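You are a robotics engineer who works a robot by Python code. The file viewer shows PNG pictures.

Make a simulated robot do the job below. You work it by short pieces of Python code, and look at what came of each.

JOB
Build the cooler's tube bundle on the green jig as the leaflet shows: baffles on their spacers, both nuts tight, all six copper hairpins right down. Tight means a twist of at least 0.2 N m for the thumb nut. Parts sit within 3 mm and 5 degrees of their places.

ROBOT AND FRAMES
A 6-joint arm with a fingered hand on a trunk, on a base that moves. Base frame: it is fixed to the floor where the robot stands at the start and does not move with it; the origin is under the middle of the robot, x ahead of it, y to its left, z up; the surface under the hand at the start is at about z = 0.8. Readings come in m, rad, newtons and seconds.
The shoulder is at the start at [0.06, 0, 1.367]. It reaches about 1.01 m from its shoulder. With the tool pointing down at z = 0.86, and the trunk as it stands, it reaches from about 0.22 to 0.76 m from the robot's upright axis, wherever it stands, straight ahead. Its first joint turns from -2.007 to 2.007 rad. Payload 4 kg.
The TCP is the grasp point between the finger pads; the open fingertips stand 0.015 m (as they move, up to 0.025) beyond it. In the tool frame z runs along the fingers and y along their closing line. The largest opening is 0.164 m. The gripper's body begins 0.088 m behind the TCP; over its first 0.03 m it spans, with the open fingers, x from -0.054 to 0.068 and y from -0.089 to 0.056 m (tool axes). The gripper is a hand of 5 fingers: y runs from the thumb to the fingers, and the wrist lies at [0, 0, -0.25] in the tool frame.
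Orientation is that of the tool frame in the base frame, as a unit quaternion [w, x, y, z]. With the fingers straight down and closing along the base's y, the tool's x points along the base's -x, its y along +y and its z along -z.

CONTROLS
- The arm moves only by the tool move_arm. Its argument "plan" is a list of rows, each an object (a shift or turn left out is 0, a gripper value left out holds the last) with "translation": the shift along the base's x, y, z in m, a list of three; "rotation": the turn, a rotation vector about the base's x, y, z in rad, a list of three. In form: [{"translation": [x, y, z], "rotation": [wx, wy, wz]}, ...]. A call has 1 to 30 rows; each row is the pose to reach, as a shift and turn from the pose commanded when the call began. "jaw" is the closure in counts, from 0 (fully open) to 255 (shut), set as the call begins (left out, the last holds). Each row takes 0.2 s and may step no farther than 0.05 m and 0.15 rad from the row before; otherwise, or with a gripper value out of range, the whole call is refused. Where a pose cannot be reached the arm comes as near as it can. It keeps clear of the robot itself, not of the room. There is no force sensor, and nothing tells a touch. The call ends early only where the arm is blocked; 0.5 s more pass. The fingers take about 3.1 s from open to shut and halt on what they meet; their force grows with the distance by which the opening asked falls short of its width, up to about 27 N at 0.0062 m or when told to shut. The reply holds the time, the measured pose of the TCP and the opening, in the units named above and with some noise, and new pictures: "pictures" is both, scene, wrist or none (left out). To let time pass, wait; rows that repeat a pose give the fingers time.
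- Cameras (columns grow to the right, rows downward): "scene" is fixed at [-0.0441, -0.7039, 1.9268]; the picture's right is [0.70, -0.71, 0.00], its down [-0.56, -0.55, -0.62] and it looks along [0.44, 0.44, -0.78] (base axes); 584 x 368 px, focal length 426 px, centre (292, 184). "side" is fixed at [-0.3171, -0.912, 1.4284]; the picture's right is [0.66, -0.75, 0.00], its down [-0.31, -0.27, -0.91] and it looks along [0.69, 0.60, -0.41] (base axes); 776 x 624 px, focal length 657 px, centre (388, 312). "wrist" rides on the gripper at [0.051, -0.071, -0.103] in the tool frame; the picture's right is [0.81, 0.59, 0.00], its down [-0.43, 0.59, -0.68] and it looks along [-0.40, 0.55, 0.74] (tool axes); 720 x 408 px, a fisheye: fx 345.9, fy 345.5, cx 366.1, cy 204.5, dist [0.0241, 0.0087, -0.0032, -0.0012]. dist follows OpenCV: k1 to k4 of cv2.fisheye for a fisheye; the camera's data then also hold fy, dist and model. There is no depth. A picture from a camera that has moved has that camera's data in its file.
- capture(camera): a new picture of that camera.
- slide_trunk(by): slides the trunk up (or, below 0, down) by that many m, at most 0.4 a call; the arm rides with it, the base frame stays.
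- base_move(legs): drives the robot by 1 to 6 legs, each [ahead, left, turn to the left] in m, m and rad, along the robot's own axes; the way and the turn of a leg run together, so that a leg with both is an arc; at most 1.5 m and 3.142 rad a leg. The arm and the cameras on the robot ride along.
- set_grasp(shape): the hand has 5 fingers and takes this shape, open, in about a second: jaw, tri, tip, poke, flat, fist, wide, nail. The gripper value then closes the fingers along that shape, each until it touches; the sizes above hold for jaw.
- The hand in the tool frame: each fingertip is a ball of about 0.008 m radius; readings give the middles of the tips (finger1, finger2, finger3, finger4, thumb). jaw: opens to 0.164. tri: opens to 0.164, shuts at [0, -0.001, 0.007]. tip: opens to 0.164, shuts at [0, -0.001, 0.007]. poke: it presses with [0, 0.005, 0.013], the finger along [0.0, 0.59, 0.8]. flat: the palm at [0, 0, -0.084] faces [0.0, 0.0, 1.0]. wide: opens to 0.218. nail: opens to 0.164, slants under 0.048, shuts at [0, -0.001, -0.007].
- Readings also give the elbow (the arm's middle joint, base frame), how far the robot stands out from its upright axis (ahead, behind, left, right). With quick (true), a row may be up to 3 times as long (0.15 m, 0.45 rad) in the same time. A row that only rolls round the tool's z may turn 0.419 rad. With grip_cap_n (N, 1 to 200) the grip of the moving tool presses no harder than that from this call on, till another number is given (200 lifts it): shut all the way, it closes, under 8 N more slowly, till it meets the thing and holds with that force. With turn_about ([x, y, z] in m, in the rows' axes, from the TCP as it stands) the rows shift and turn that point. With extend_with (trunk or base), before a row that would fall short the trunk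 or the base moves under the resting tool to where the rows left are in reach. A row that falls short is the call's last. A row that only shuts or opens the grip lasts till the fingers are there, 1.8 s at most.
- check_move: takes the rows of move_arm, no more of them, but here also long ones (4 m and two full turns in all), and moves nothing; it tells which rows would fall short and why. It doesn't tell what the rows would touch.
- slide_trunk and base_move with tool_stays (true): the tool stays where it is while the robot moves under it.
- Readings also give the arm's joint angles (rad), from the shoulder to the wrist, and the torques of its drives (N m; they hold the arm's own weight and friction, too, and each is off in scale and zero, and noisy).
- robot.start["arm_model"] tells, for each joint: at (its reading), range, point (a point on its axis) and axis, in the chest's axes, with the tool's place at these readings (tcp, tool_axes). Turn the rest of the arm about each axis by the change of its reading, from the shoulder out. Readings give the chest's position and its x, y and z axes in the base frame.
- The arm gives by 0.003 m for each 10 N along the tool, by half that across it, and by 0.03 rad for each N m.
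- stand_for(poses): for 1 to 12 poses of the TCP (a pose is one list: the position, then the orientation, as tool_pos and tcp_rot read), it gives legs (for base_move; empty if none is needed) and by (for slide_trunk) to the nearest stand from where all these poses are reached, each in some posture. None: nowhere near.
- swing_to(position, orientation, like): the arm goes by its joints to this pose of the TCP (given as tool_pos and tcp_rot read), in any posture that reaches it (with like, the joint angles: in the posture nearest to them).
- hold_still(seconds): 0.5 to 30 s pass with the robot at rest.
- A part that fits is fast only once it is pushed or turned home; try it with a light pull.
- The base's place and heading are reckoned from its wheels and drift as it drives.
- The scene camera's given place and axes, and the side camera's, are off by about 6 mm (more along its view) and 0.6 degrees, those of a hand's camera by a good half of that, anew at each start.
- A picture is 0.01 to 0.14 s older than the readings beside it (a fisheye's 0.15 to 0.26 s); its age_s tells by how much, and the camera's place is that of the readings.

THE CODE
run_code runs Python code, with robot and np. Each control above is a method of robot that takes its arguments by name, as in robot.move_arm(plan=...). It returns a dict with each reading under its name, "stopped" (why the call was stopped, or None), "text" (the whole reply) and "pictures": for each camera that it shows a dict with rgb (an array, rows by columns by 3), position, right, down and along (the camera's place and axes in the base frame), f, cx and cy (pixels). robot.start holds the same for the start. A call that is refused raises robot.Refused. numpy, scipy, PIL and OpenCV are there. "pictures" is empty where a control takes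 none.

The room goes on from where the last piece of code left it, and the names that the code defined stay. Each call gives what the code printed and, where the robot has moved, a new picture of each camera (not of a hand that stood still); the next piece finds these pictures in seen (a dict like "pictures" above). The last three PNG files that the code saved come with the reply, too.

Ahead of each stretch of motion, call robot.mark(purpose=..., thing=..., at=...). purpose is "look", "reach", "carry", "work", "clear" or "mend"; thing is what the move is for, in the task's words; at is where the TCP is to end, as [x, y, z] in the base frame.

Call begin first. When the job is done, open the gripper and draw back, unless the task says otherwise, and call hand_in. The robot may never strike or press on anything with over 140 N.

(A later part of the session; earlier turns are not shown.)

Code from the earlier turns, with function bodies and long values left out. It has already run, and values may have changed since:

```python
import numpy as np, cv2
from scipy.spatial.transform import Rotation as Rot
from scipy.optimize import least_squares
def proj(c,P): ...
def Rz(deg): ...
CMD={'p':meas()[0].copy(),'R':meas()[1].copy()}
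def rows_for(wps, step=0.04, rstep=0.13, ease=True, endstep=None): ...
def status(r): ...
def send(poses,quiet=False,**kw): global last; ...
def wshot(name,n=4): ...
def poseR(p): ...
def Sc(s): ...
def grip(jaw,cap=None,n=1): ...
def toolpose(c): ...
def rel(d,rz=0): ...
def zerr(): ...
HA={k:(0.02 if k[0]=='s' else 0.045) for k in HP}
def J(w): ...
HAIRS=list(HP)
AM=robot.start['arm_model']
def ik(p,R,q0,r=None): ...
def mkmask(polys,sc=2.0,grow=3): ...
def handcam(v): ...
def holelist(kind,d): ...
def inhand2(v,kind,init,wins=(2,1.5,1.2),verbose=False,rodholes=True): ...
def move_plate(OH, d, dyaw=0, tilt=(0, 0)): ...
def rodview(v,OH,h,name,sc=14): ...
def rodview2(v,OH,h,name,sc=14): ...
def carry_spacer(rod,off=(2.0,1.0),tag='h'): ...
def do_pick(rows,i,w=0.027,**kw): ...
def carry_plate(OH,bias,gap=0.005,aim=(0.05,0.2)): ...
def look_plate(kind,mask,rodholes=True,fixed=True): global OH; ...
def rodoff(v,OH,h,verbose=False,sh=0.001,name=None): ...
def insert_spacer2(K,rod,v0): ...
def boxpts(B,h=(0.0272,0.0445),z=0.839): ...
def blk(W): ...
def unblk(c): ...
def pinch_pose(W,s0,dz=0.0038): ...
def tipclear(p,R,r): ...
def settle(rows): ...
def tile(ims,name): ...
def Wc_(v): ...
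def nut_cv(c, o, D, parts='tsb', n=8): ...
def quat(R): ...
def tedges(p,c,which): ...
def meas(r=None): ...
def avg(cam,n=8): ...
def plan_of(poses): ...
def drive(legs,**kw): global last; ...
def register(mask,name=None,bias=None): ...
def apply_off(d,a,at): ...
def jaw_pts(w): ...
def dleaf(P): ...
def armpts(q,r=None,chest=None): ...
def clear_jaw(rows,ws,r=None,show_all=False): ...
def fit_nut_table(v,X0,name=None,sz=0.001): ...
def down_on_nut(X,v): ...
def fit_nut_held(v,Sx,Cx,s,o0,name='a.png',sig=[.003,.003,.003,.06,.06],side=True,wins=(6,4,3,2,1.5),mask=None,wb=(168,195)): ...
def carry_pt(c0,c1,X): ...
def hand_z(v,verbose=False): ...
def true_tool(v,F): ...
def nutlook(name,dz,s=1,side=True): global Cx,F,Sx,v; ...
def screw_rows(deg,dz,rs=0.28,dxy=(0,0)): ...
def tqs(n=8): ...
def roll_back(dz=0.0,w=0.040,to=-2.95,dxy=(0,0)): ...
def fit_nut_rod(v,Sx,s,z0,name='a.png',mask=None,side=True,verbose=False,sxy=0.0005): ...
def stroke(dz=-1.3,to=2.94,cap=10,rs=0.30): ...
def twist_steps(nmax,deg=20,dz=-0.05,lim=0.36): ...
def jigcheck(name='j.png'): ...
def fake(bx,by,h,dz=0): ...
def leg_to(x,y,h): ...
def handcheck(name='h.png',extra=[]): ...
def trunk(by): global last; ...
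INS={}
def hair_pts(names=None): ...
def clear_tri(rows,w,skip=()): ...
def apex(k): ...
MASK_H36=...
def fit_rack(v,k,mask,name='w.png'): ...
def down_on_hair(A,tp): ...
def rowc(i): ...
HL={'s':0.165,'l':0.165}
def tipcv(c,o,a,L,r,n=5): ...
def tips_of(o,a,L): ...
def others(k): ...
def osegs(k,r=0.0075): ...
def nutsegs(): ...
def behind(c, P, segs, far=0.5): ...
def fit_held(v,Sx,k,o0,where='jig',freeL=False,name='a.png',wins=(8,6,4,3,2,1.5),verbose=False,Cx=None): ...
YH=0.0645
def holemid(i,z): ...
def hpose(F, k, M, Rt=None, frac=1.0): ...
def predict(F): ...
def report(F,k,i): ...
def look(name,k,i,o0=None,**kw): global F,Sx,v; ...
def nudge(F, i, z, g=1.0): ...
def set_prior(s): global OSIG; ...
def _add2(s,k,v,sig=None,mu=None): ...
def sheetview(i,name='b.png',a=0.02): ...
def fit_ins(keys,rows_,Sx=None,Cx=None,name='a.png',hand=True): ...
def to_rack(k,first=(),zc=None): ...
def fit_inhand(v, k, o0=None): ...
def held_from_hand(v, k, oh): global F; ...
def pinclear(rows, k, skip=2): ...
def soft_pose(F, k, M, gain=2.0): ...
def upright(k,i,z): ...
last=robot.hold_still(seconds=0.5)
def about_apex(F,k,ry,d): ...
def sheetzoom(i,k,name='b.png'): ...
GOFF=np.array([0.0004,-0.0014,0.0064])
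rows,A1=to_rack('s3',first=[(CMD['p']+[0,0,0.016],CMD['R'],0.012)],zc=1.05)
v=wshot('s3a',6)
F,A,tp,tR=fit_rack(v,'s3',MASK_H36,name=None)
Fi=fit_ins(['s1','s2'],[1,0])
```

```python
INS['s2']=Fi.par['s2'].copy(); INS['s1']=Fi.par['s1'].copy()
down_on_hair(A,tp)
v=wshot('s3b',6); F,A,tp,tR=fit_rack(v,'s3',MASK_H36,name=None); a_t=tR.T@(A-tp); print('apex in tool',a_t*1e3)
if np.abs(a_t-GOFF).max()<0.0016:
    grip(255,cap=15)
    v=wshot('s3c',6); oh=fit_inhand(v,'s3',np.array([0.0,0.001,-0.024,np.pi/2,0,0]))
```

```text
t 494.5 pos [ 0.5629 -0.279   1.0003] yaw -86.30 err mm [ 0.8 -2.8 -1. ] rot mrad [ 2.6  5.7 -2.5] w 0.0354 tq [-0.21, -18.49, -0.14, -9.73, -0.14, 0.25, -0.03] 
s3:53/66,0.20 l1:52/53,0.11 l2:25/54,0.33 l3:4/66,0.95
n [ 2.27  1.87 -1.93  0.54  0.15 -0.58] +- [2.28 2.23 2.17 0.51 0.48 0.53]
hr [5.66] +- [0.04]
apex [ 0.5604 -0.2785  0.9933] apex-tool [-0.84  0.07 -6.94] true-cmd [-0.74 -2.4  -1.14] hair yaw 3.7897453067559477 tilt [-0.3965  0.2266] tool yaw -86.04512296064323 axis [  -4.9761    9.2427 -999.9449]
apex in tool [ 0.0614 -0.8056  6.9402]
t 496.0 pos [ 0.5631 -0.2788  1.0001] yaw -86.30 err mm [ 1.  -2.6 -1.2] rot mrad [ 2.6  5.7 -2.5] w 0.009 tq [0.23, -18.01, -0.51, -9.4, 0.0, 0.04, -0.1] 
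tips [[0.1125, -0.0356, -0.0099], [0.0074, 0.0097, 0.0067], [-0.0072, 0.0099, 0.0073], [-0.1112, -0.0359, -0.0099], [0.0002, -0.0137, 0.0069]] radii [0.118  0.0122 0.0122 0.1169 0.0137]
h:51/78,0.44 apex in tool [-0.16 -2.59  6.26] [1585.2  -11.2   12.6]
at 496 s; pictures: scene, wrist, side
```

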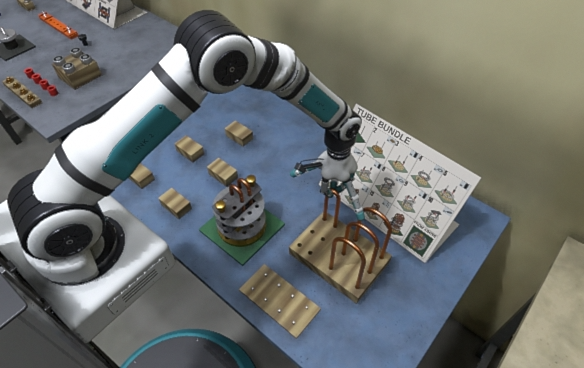

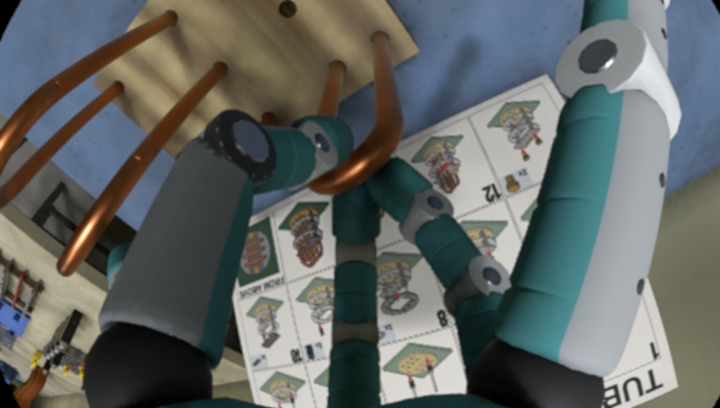

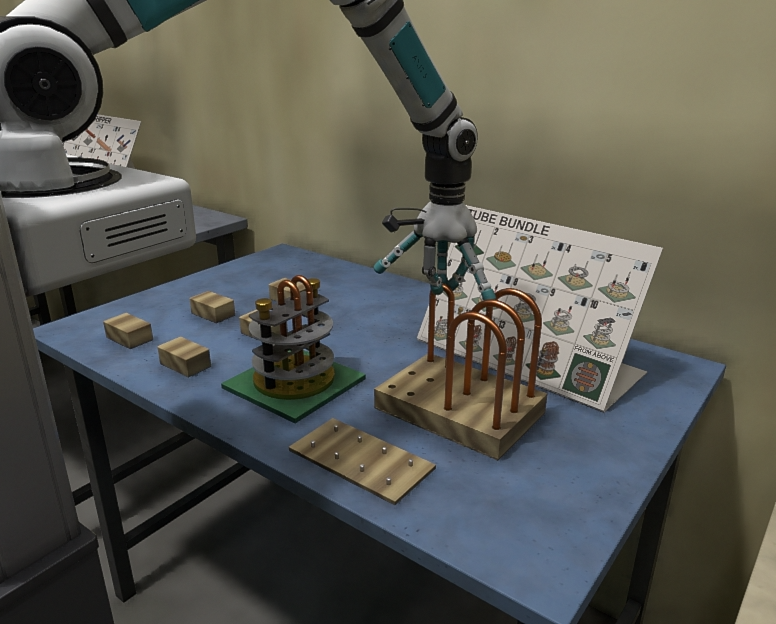

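```python
robot.mark(purpose='carry',thing='small copper hairpin',at=[float(rowc(-1)[0]),float(rowc(-1)[1]),1.005])
pre=[rel([0,0,-1.0]),rel([0,0,-1.6]),rel([0,0,-1.4])]
rows=pre+rows_for([rel([0,0,42])+(0.013,),rel([-10,6,85])+(0.026,)])
send(rows); print(last['fingertips']); t1=last['time_s']
v=wshot('s3d',6); Sx=avg('side',12); oh=fit_inhand(v,'s3',oh+[0,0,0.002,0,0,0]); held_from_hand(v,'s3',oh)
set_prior(0.03); F=fit_held(v,Sx,'s3',F.par['o'],'rack'); F.cmd=(CMD['p'].copy(),CMD['R'].copy())
```

```text
t 498.3 pos [ 0.5529 -0.273   1.0846] yaw -86.30 err mm [ 0.9 -2.7 -1.7] rot mrad [ 4.1  4.4 -2.5] w 0.0073 tq [-0.59, -18.05, -0.55, -10.98, -0.03, 0.15, 0.02] 
[[0.0958, -0.0303, 0.0023], [0.0073, 0.0101, 0.0059], [-0.006, 0.0102, 0.0081], [-0.0893, -0.0292, 0.0053], [0.0003, -0.0114, 0.0069]]
h:37/77,0.46 apex in tool [ 0.71 -2.44  3.98] [1593.4  -14.8   31.8]
[ 0.5508 -0.2722  1.0588  0.0879 -0.0231 -0.0132]
l1:54/65,0.25 l2:48/55,0.21 l3:11/66,0.23 hw:41/90,0.31 hs:51/73,0.68 ts:5/7,0.14
o [ 549.5  -270.19 1056.44  125.25  -26.02    6.88] +- [0.48 0.44 0.58 9.58 2.41 3.27]
apex in tool [ 1.4  -2.16  5.05] tips in tool [[14.9, -4.3, 195.4], [-25.0, -2.0, 194.1]] true-cmd [-0.1  -0.74 -4.87] axis [   -4.      8.1 -1000. ]
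at 498 s; pictures: scene, wrist, side, a.png
```

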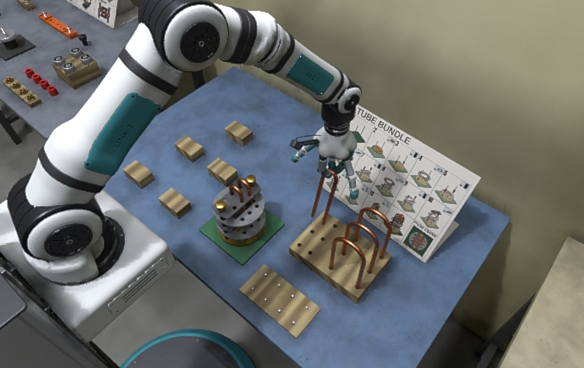

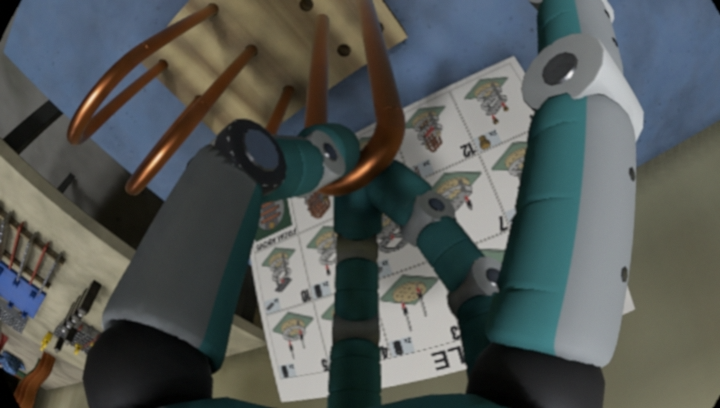

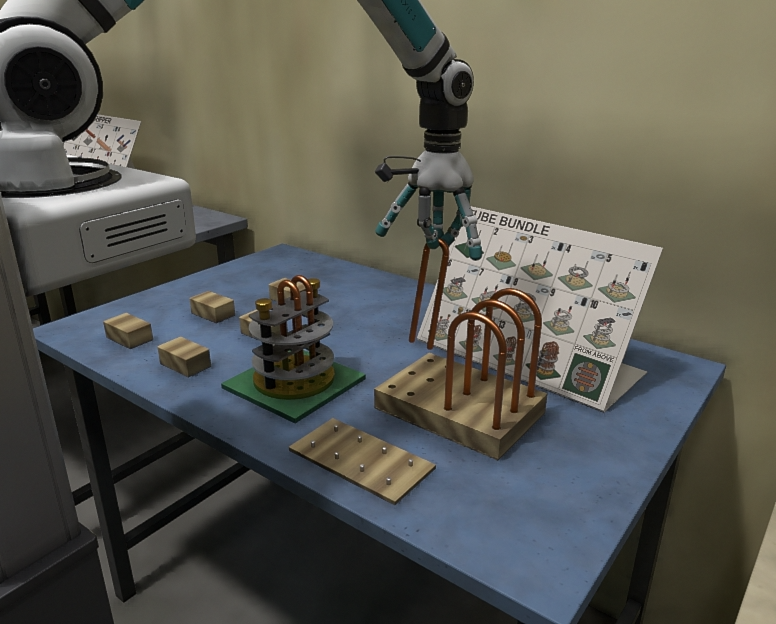

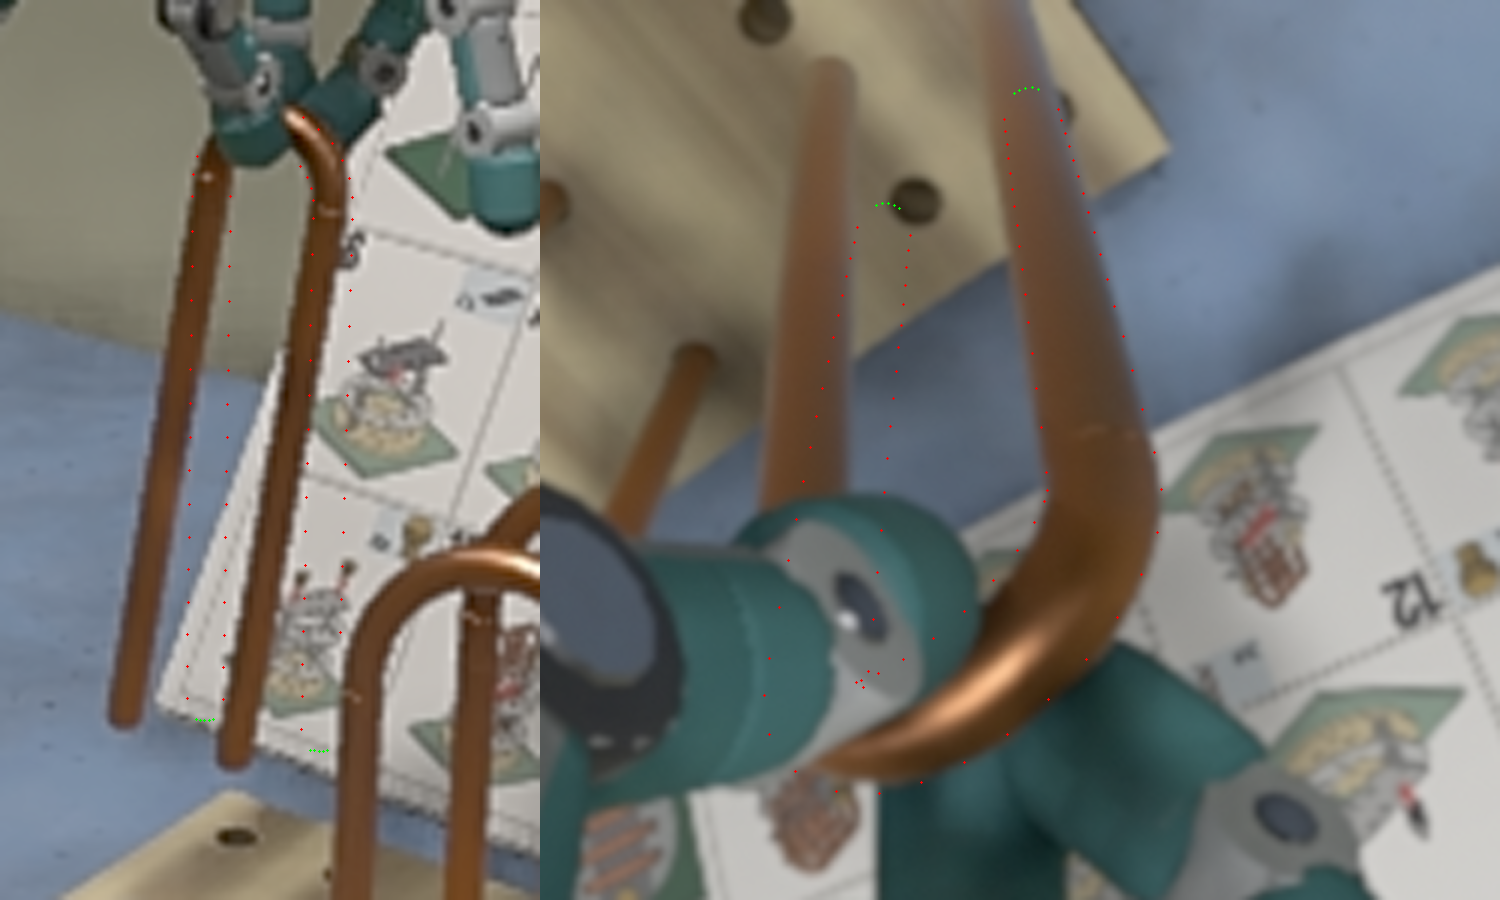

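```python
def coarse(v,Sx,k,A0,ry=np.arange(-0.12,0.42,0.01),rx=np.arange(-0.08,0.081,0.01)):
    # search the two tilts about the apex for the most copper-coloured legs in the side and wrist pictures
    a=HA[k]; L=HL[k[0]]; best=None; cams=[]
    for c in (Sc(Sx),Wc_(v)):
        im=c['rgbf'].astype(np.float32); s=(im[...,0]-im[...,1])/(im.sum(2)+30)*3; cams.append((c,cv2.GaussianBlur(np.clip(s,0,0.45),(0,0),1.5)))
    Q=np.array([[0,s*a,-a-z] for s in (1,-1) for z in np.linspace(0.02,L-0.004,14)])
    for y in ry:
        for x in rx:
            R=Rz(np.degrees(YH))@Rot.from_rotvec([x,y,0]).as_matrix(); P=Q@R.T+A0; sc=0
            for c,s in cams:
                uv=np.round(proj(c,P)).astype(int); ok=(uv[:,0]>=0)&(uv[:,0]<s.shape[1])&(uv[:,1]>=0)&(uv[:,1]<s.shape[0]); sc+=s[uv[ok,1],uv[ok,0]].sum()/max(ok.sum(),1)
            if best is None or sc>best[0]: best=(sc,x,y,R)
    R=best[3]; P=A0-R@np.array([0,0,a]); s=least_squares(lambda x:Rot.from_matrix(poseR(np.r_[P,x])@R.T).as_rotvec(),[YH,0,0]); print('coarse',np.round(best[:3],3)); return np.r_[P,s.x]
def apex_guess(v,z=0.005): tp,tR=toolpose(v); return tp+tR@np.array([0.0,-0.0012,z])
o0=coarse(v,Sx,'s3',apex_guess(v))
F=fit_held(v,Sx,'s3',o0,'rack'); F.cmd=(CMD['p'].copy(),CMD['R'].copy()); report(F,'s3',-1)
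```

```text
coarse [0.788 0.04  0.2  ]
l1:58/65,0.40 l2:48/55,0.20 l3:12/66,0.44 hw:61/92,0.25 hs:77/77,0.11 ts:10/10,0.07
o [ 547.32 -271.05 1057.23   53.71   27.22  181.3 ] +- [0.38 0.41 0.5  5.58 1.86 2.55]
apex in tool [ 0.43 -1.29  5.82] tips in tool [[26.2, -34.1, 192.1], [-13.7, -34.7, 193.2]] true-cmd [ 0.26 -1.77 -3.63] axis [   -4.5     8.  -1000. ]
tip z 0.8903 tips-holes [[169.83, -185.02], [169.26, -185.03]] apex-axis [ 203.77 -190.16] up [180.3 -27.1] yaw err -10.8
at 498 s; pictures: a.png
```

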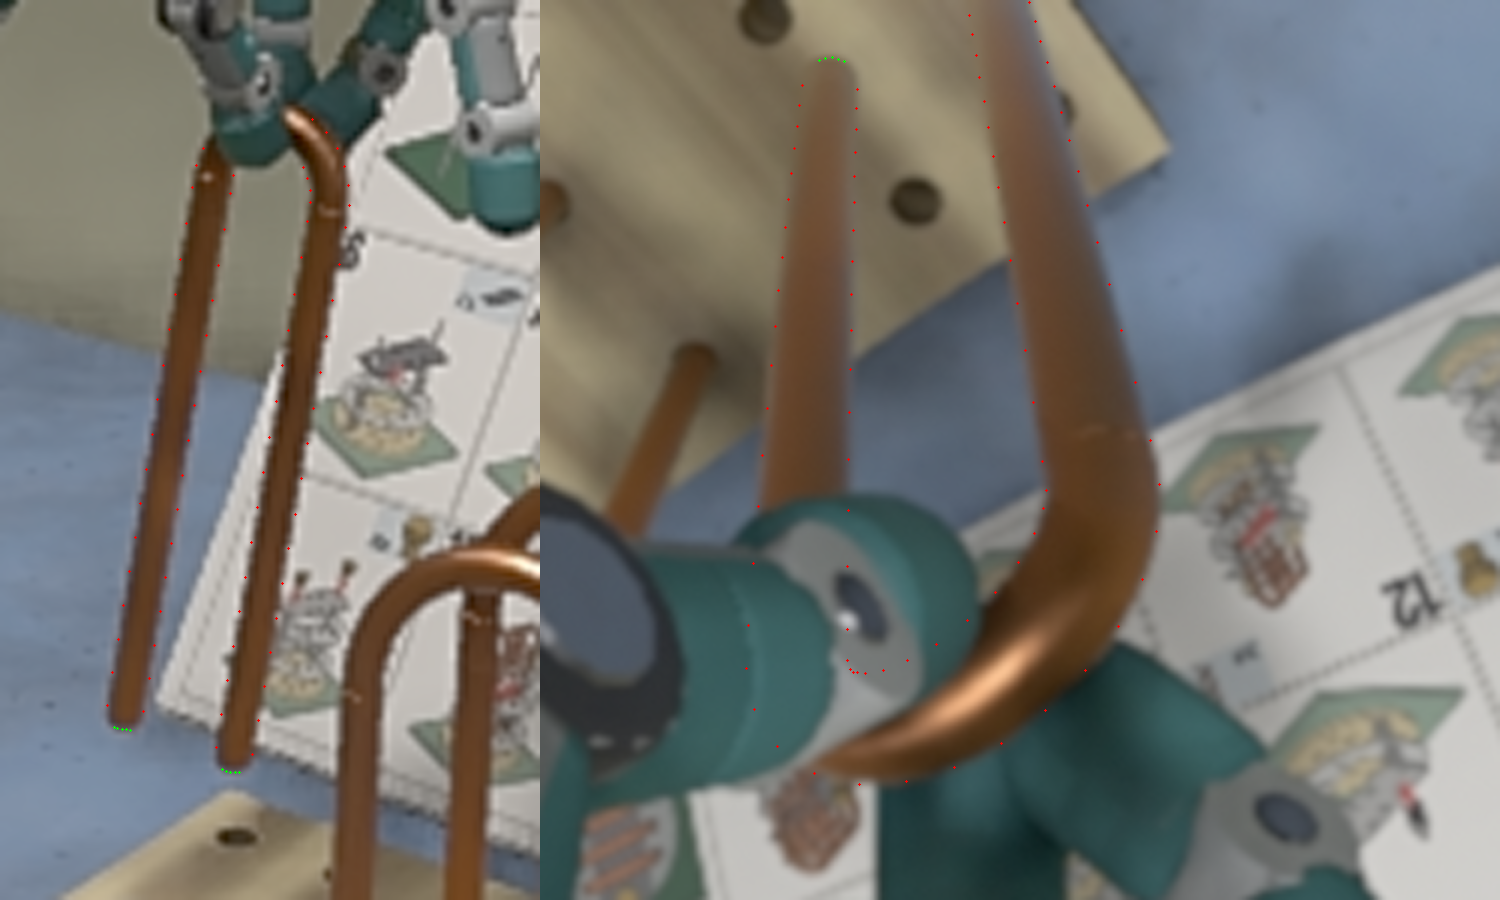

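```python
last=robot.hold_still(seconds=0.5); status(last); print(last['fingertips'])
v=wshot('s3e',6); Sx=avg('side',12); o0=coarse(v,Sx,'s3',apex_guess(v))
F=fit_held(v,Sx,'s3',o0,'rack'); F.cmd=(CMD['p'].copy(),CMD['R'].copy())
```

```text
t 498.8 pos [ 0.5525 -0.2728  1.0847] yaw -86.30 err mm [ 0.5 -2.5 -1.6] rot mrad [ 4.1  4.4 -2.5] w 0.0073 tq [0.33, -16.94, -0.61, -10.91, 0.03, 0.24, -0.08] 
[[0.0958, -0.0303, 0.0023], [0.0073, 0.0101, 0.0059], [-0.006, 0.0102, 0.0081], [-0.0893, -0.0292, 0.0053], [0.0003, -0.0114, 0.0069]]
coarse [0.792 0.04  0.21 ]
l1:61/65,0.57 l2:49/55,0.23 l3:12/66,0.46 hw:62/92,0.22 hs:77/77,0.09 ts:10/10,0.07
o [ 546.41 -271.08 1058.4    49.97   21.92  193.75] +- [0.38 0.41 0.49 5.74 1.89 2.58]
apex in tool [ 0.62 -1.61  5.34] tips in tool [[25.5, -36.6, 191.2], [-14.5, -37.3, 192.2]] true-cmd [-0.07 -1.86 -2.99] axis [   -4.8     8.5 -1000. ]
at 499 s; pictures: scene, wrist, side, a.png
```

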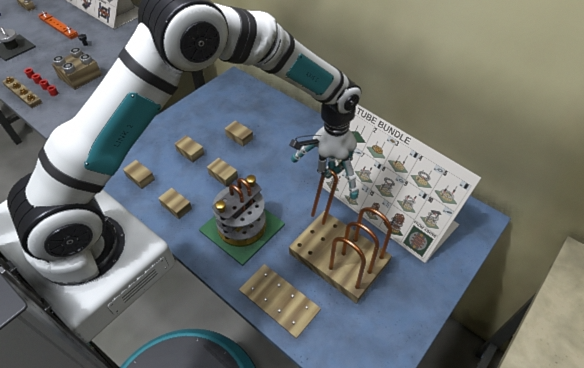

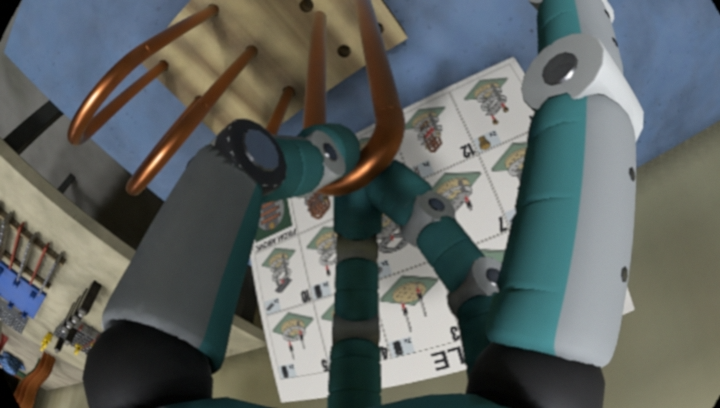

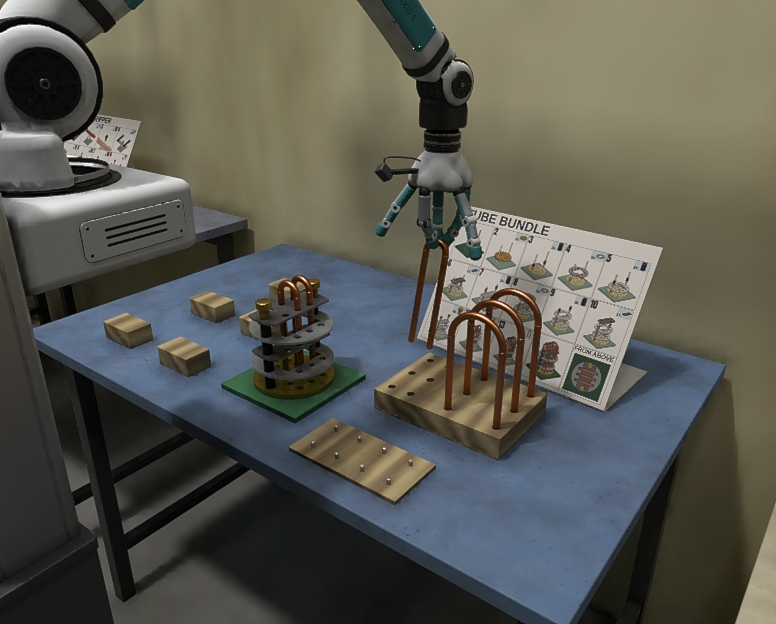

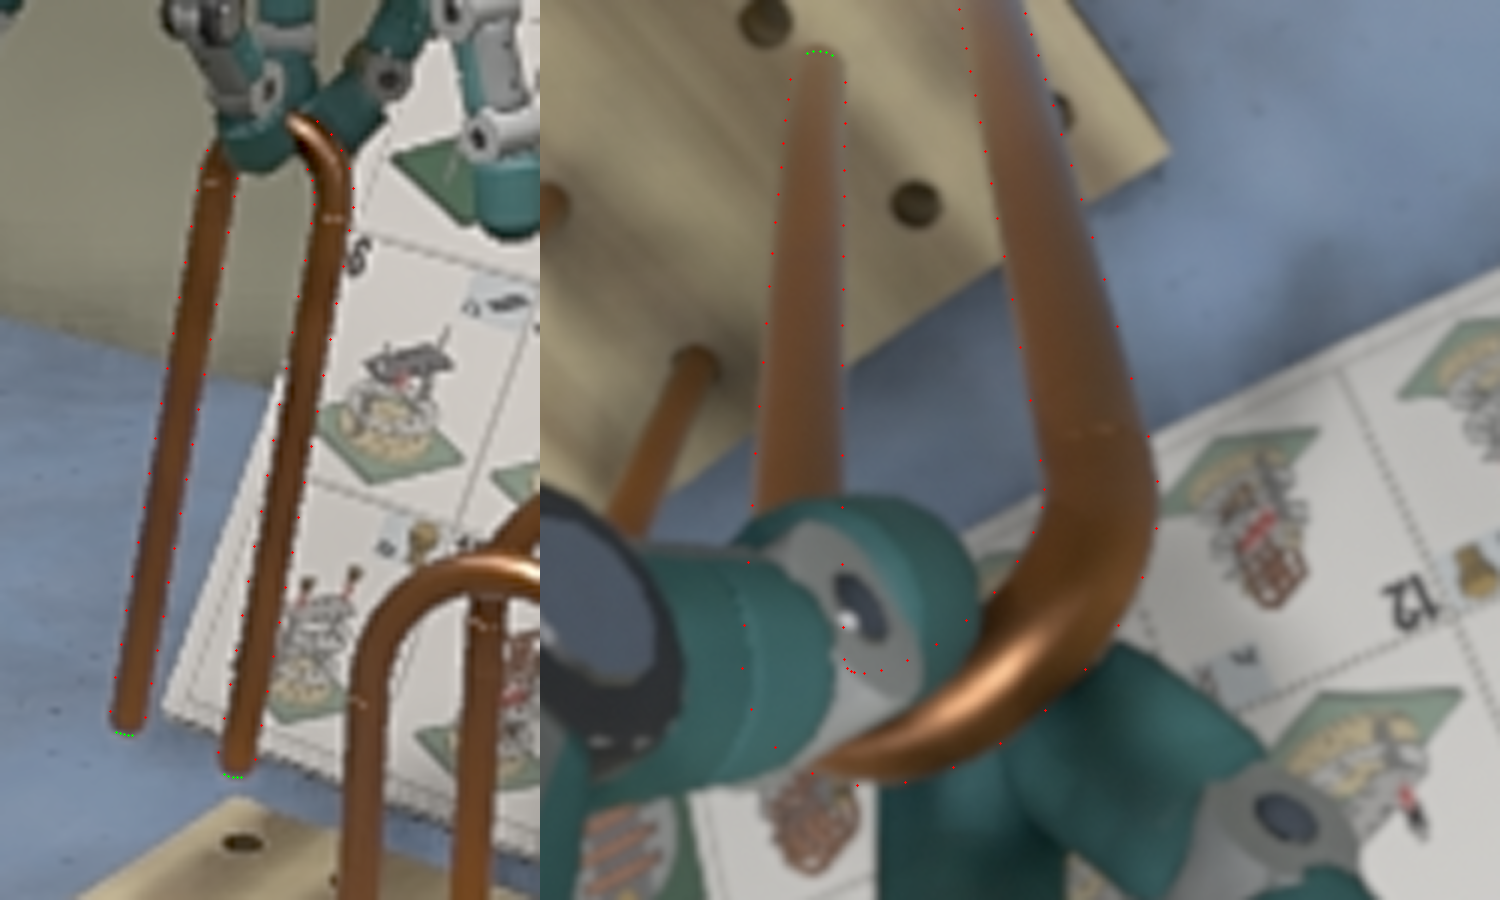

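```python
import copy,types
def crept(F,k,th):
    o=F.par['o']; a=HA[k]; R=poseR(o); A0=o[:3]+R@np.array([0,0,a]); R2=R@Rot.from_rotvec([0,th,0]).as_matrix(); P=A0-R2@np.array([0,0,a])
    s=least_squares(lambda x:Rot.from_matrix(poseR(np.r_[P,x])@R2.T).as_rotvec(),o[3:])
    return types.SimpleNamespace(par={'o':np.r_[P,s.x],'L':F.par['L']},tool=F.tool,cmd=F.cmd)
def leanR(th): return Rz(np.degrees(YH))@Rot.from_rotvec([0,th,0]).as_matrix()
Fk=F; F=crept(Fk,'s3',0.095); Rt=leanR(0.11)
M0=tips_of(F.par['o'],0.02,HL['s']).mean(0); print(M0)
wps=[hpose(F,'s3',np.array([0.455,-0.245,0.955]),Rt,0.35),hpose(F,'s3',np.array([0.385,-0.19,1.003]),Rt,0.7),hpose(F,'s3',holemid(-1,1.005)+[0.004,-0.04,0],Rt),hpose(F,'s3',holemid(-1,0.996)+[0,-0.003,0],Rt)+(0.025,),hpose(F,'s3',holemid(-1,0.968),Rt)+(0.018,)]
rows=settle(rows_for(wps,step=0.042,rstep=0.05)); print(len(rows)); pinclear(rows,'s3')
F=Fk; pinclear(rows,'s3')
q=np.array(last['joint angles'])
for p,R in rows[::3]+rows[-1:]: q,e=ik(p,R,q); print(np.round(q,2),round(e,4))
print(robot.check_move(plan=plan_of(rows))['text'][:60], AM['range'])
```

```text
[ 0.4962 -0.2683  0.8961]
13
pin {'hair': (15.8, 12), 'nuts': (15.2, 7), 'stack': (11.4, 12), 'leaf': (208.0, 0)}
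pin {'hair': (-1.2, 6), 'nuts': (31.3, 7), 'stack': (10.2, 12), 'leaf': (190.9, 0)}
[ 0.25  0.69  0.    1.68 -0.    0.76 -0.24] 0.0
[ 0.18  0.32  0.    2.06 -0.    0.66 -0.17] 0.0
[-0.04  0.05  0.    2.34 -0.07  0.58  0.1 ] 0.0
[-0.19  0.11  0.    2.37 -0.14  0.5   0.3 ] 0.0
[-0.19  0.13  0.    2.37 -0.15  0.48  0.31] 0.0
[-0.19  0.13  0.    2.37 -0.15  0.48  0.31] 0.0
every row is in reach
fingertips at the last pose, as now be [[-1.95477, 1.95477], [-0.31416, 2.70526], [0.0, 0.0], [0.03491, 2.56563], [-2.86234, 2.86234], [-1.41372, 1.41372], [-3.00197, 3.00197]]
at 499 s; pictures: scene, wrist, side
```

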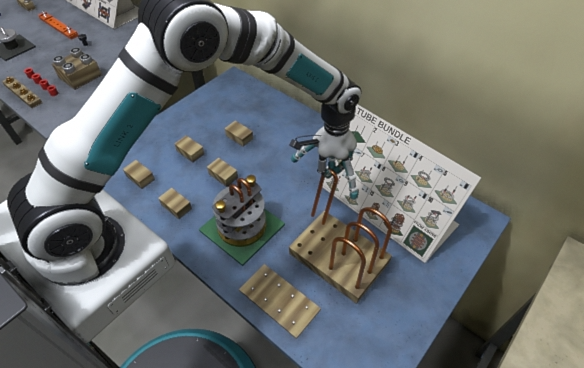

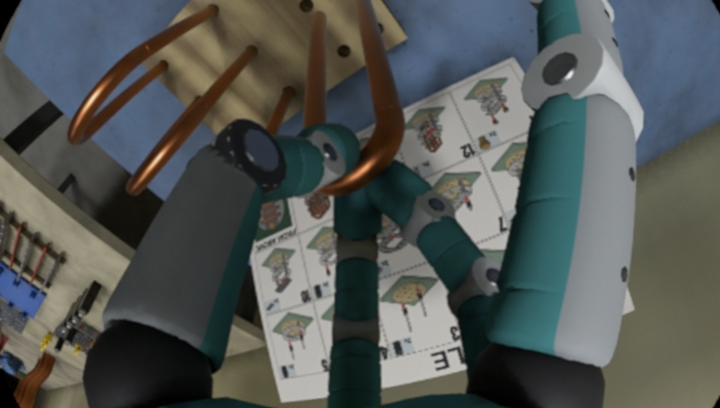

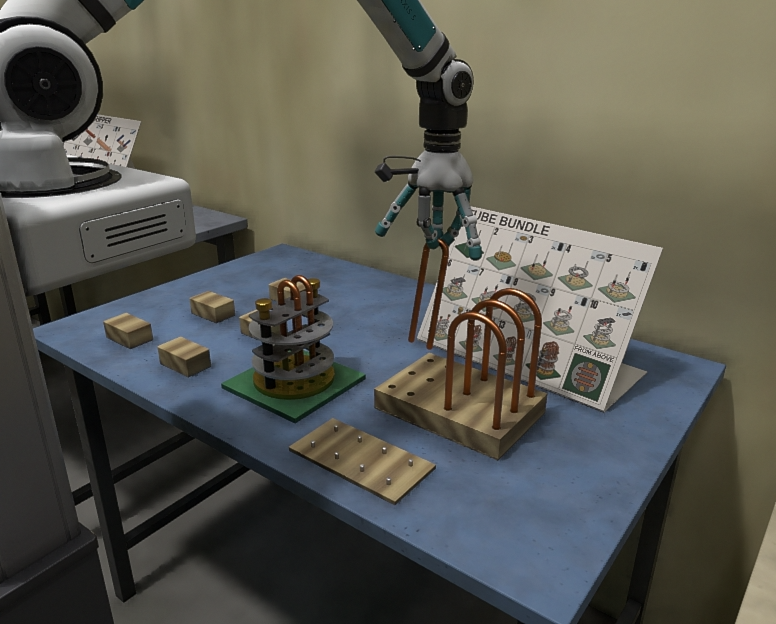

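```python
F=crept(Fk,'s3',0.085)
wps=[hpose(F,'s3',np.array([0.45,-0.245,0.958]),Rt,0.35),hpose(F,'s3',np.array([0.372,-0.19,1.008]),Rt,0.7),hpose(F,'s3',holemid(-1,1.010)+[-0.005,-0.04,0],Rt),hpose(F,'s3',holemid(-1,0.998)+[-0.004,-0.003,0],Rt)+(0.025,),hpose(F,'s3',holemid(-1,0.968),Rt)+(0.018,)]
rows=settle(rows_for(wps,step=0.042,rstep=0.05)); print(len(rows)); pinclear(rows,'s3'); Fp=F
F=crept(Fk,'s3',0.04); pinclear(rows,'s3'); F=crept(Fk,'s3',0.12); pinclear(rows,'s3'); F=Fp
send(rows); print(last['fingertips'],last['joint angles'])
v=wshot('s3f',6); Sx=avg('side',12); o0=coarse(v,Sx,'s3',apex_guess(v),ry=np.arange(0.03,0.2,0.008),rx=np.arange(-0.04,0.041,0.008))
look('s3f','s3',-1,o0=o0)
```

```text
14
pin {'hair': (15.8, 13), 'nuts': (12.3, 8), 'stack': (11.4, 13), 'leaf': (206.9, 0)}
pin {'hair': (8.4, 13), 'nuts': (18.7, 8), 'stack': (10.6, 13), 'leaf': (198.8, 0)}
pin {'hair': (21.5, 13), 'nuts': (8.2, 8), 'stack': (12.2, 13), 'leaf': (213.4, 0)}
t 502.7 pos [ 0.3696 -0.0802  1.163 ] yaw -85.70 err mm [ 0.8 -1.5 -2.1] rot mrad [ 5.1  1.2 -4. ] w 0.0071 tq [0.15, -8.68, -0.44, -9.79, -0.12, -0.34, -0.03] 
[[0.0958, -0.0303, 0.0023], [0.0073, 0.0101, 0.0059], [-0.0057, 0.0095, 0.007], [-0.0893, -0.0292, 0.0053], [0.0003, -0.0114, 0.0069]] [-0.173, 0.133, 0.0, 2.37, -0.122, 0.483, 0.272]
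coarse [0.782 0.008 0.062]
ingh:16/19,0.16 ringr:20/20,0.08 striph:19/20,0.16 stripr:10/12,0.63 l1:13/66,0.36 l2:0/68,-1.00 l3:0/61,-1.00 hw:47/72,0.18 hs:61/64,0.07 ts:7/7,0.07
o [ 366.18  -79.85 1137.52   52.32   -0.44   51.53] +- [0.4  0.39 0.41 5.1  2.23 2.17]
apex in tool [ 0.25 -1.21  5.83] tips in tool [[26.1, -41.2, 190.6], [-13.9, -42.4, 191.7]] true-cmd [-1.32 -1.25 -1.69] axis [ 165.1  -14.3 -986.2]
tip z 0.9679 tips-holes [[10.52, 1.53], [10.03, 1.5]] apex-axis [20.05  1.6 ] up [51.5  0.4] yaw err -12.2
at 503 s; pictures: scene, wrist, side, a.png
```

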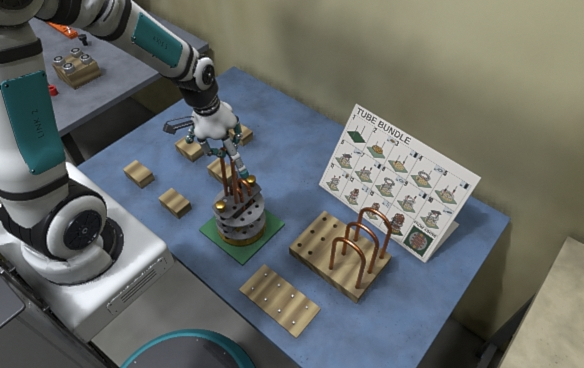

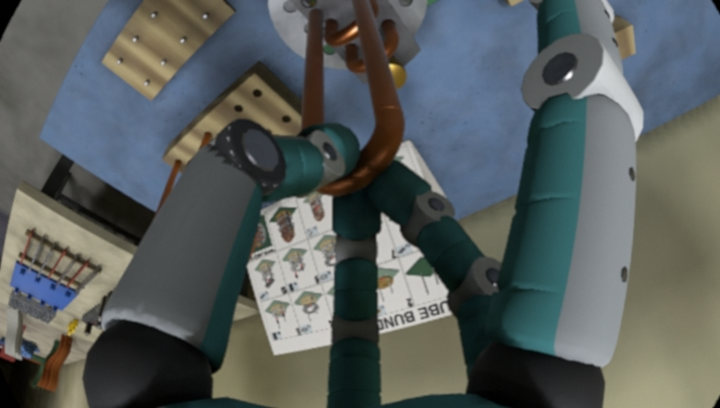

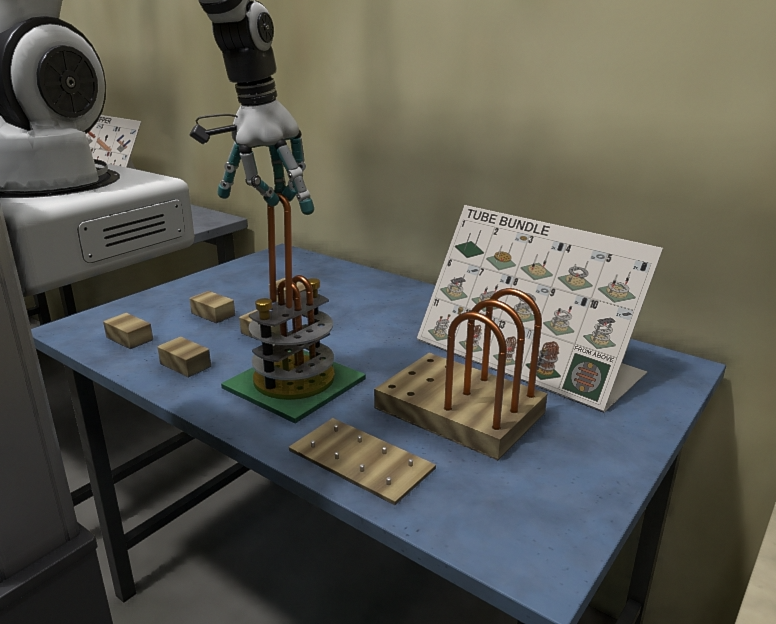

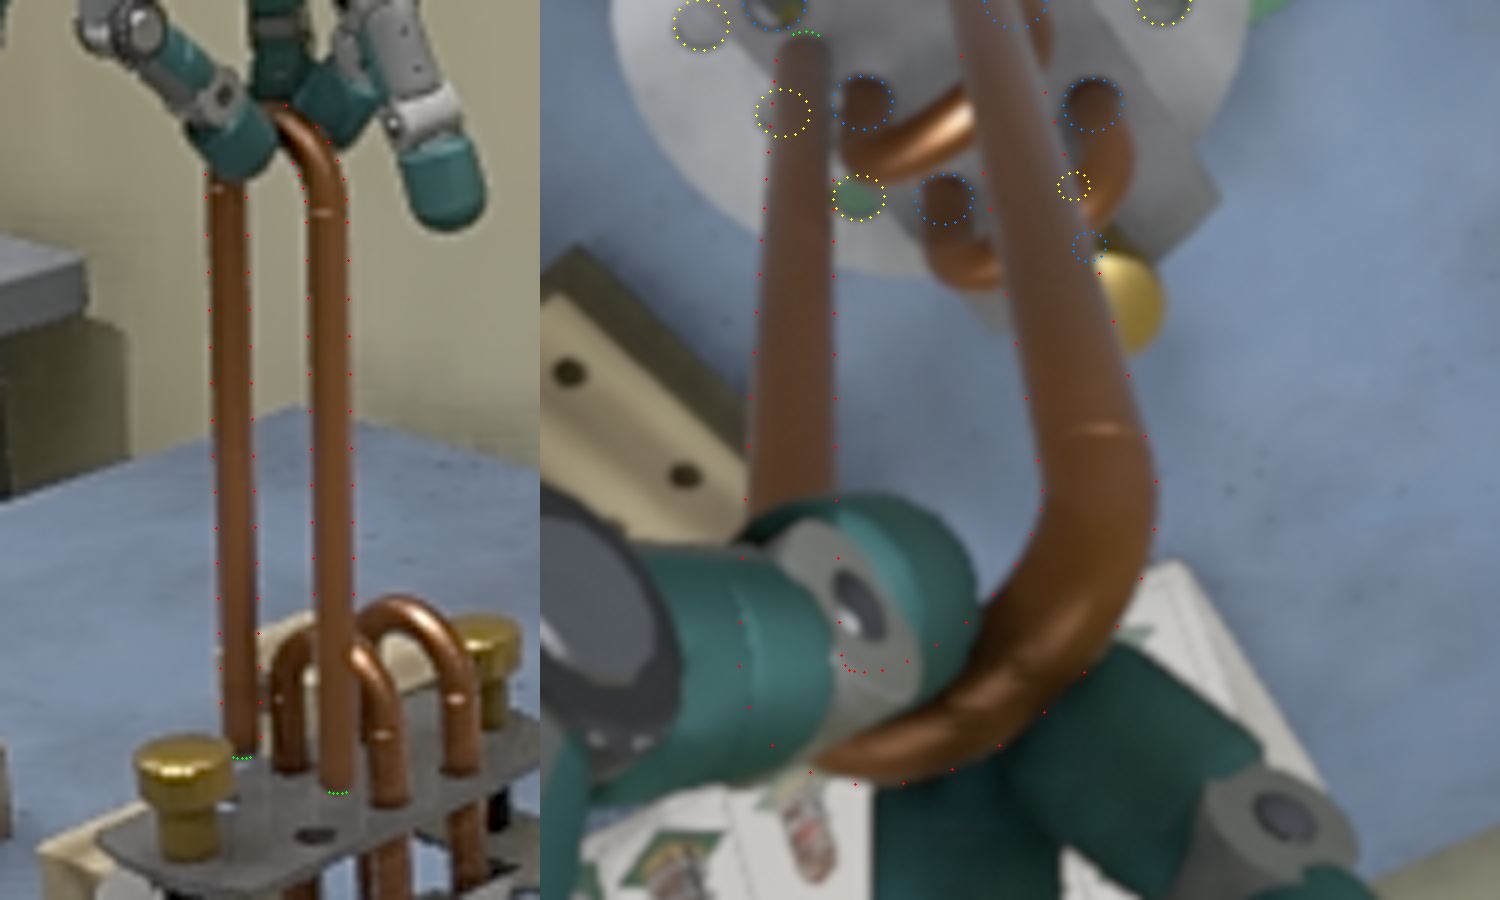

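```python
F=crept(F,'s3',0.012)
send(settle(rows_for([hpose(F,'s3',holemid(-1,0.9605))],step=0.008,rstep=0.025))); print(last['fingertips'],last['joint angles'])
look('s3g','s3',-1,wins=(6,4,3,2,1.5))
```

```text
t 504.3 pos [ 0.3491 -0.0826  1.156 ] yaw -84.79 err mm [ 0.8 -2.3 -2. ] rot mrad [4.5 2.6 2. ] w 0.0071 tq [0.06, -7.71, -0.14, -9.57, -0.11, -0.15, -0.05] 
[[0.0958, -0.0303, 0.0023], [0.0073, 0.0101, 0.0059], [-0.0057, 0.0095, 0.007], [-0.0893, -0.0292, 0.0053], [0.0003, -0.0114, 0.0069]] [-0.19, 0.08, 0.0, 2.477, -0.197, 0.372, 0.349]
ringh:27/27,0.21 ringr:21/22,0.15 striph:22/25,0.18 stripr:10/12,0.48 l1:14/68,0.58 l2:0/68,-1.00 l3:3/54,1.30 hw:47/70,0.15 hs:61/63,0.08
o [ 347.14  -82.08 1130.46   66.56   -0.43    4.14] +- [0.4  0.38 0.54 5.06 2.24 2.18]
apex in tool [ 0.46 -1.5   5.47] tips in tool [[26.3, -44.2, 189.7], [-13.6, -45.4, 190.7]] true-cmd [-0.87 -2.07 -1.83] axis [ 226.1  -10.2 -974. ]
tip z 0.9607 tips-holes [[-0.76, -0.72], [-0.68, -0.72]] apex-axis [ 0.06 -0.64] up [4.1 0.4] yaw err 2.1
at 504 s; pictures: scene, wrist, side, a.png
```

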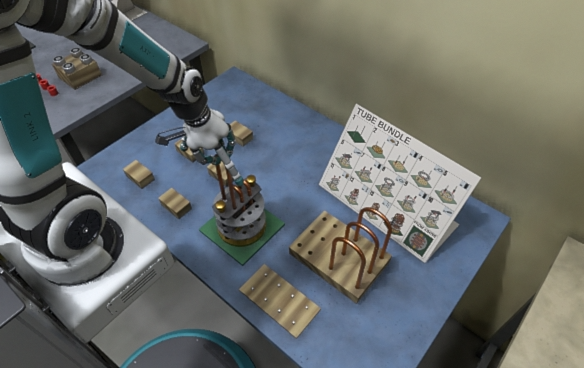

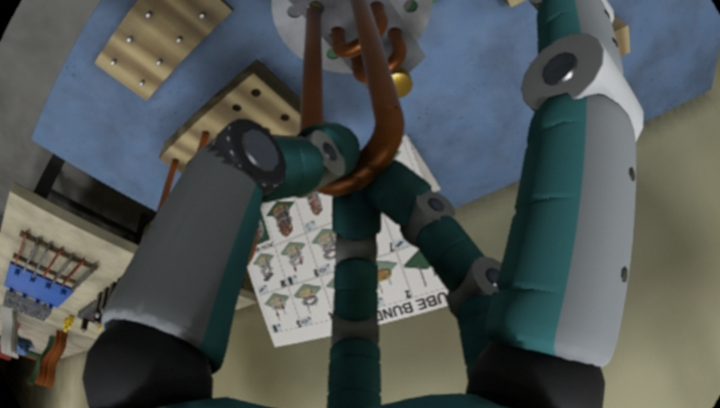

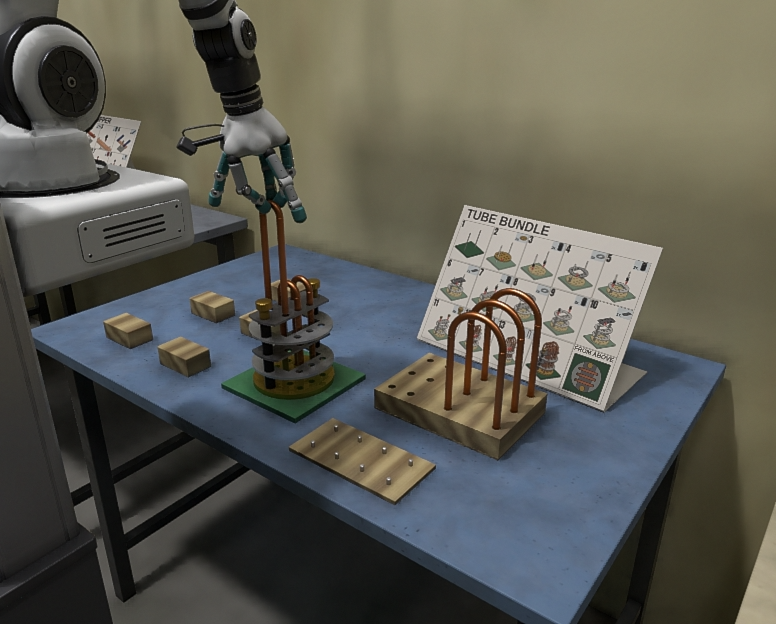

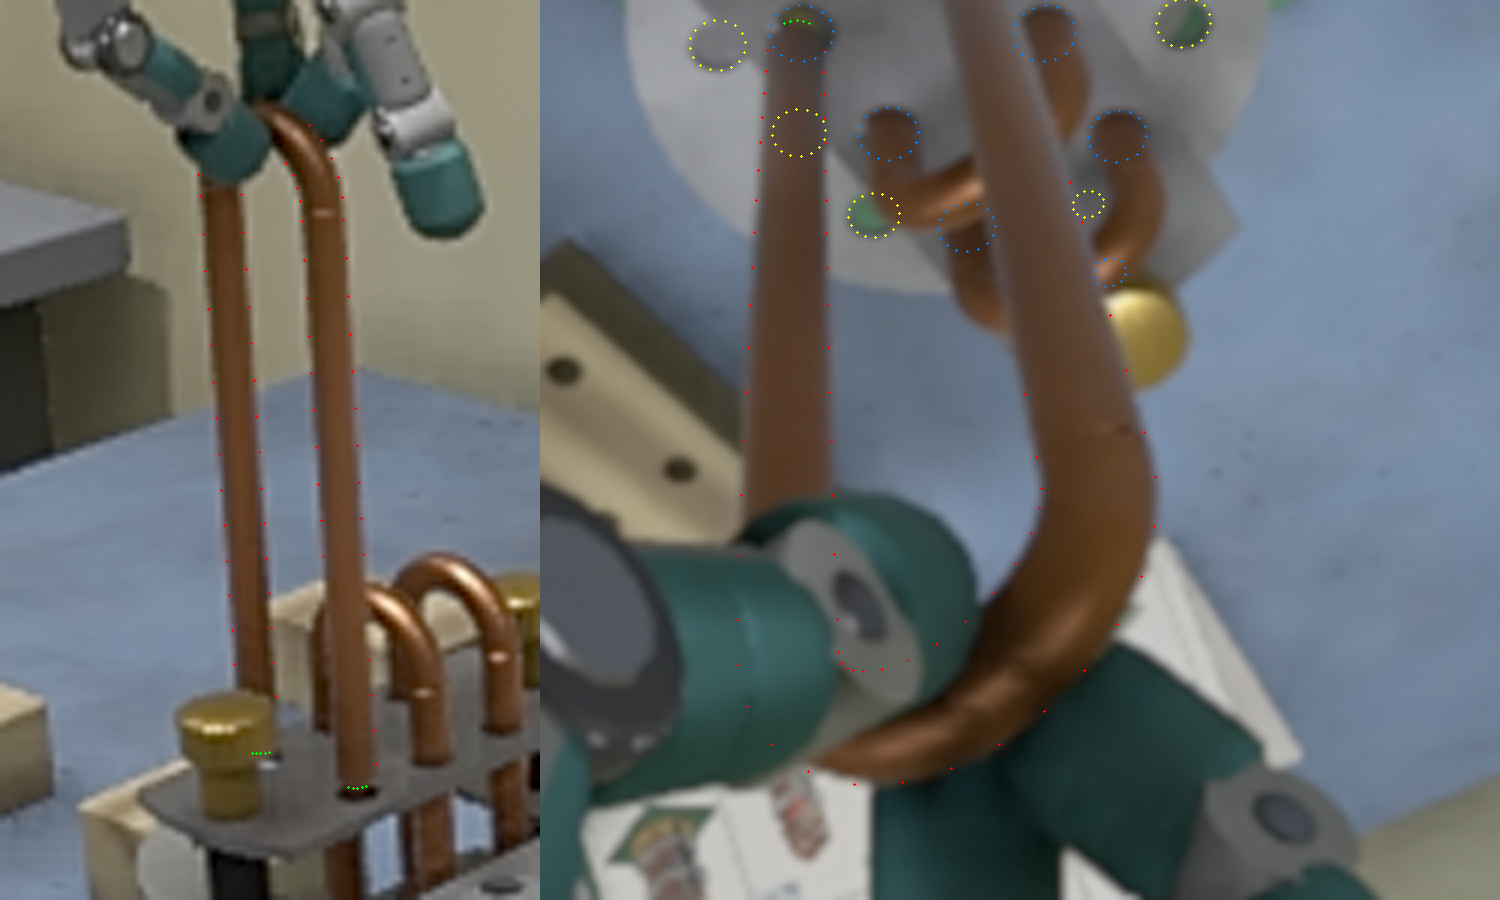

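```python
rows=[about_apex(F,'s3',-7,[0,0.3,-1.2]),about_apex(F,'s3',-9,[0,0.3,-4.0]),about_apex(F,'s3',-10,[0,0.3,-7.0]),about_apex(F,'s3',-10,[0,0.3,-8.7]),about_apex(F,'s3',-10,[0,0.3,-9])]
send(rows); print(last['fingertips'],last['joint angles'])
look('s3h','s3',-1,o0=upright('s3',-1,0.952),wins=(6,4,3,2,1.5))
```

```text
t 505.8 pos [ 0.3478 -0.0813  1.1472] yaw -84.86 err mm [-0.5 -1.3 -1.8] rot mrad [5.6 8.2 0.9] w 0.0072 tq [0.83, -8.2, -0.47, -8.69, 0.0, -0.32, -0.13] 
[[0.0958, -0.0303, 0.0023], [0.0073, 0.0101, 0.0059], [-0.0057, 0.0095, 0.007], [-0.0893, -0.0292, 0.0053], [0.0003, -0.0114, 0.0069]] [-0.19, 0.101, 0.0, 2.484, -0.204, 0.337, 0.358]
ringh:29/31,0.14 ringr:22/23,0.09 striph:26/28,0.13 stripr:11/13,0.62 l1:13/68,0.28 l2:0/68,-1.00 l3:3/54,1.09 hw:46/69,0.19 hs:59/61,0.09
o [ 347.29  -81.08 1121.8    67.39    3.19   -6.94] +- [0.39 0.37 0.52 5.05 2.25 2.18]
apex in tool [ 0.34 -1.21  6.  ] tips in tool [[25.7, -43.0, 190.5], [-14.3, -44.2, 191.4]] true-cmd [-1.34 -1.38 -1.03] axis [ 232.    -3.8 -972.7]
tip z 0.9520 tips-holes [[1.25, 0.89], [1.37, 0.9]] apex-axis [-0.01  0.29] up [-6.9 -3.2] yaw err 2.9
at 506 s; pictures: scene, wrist, side, a.png
```

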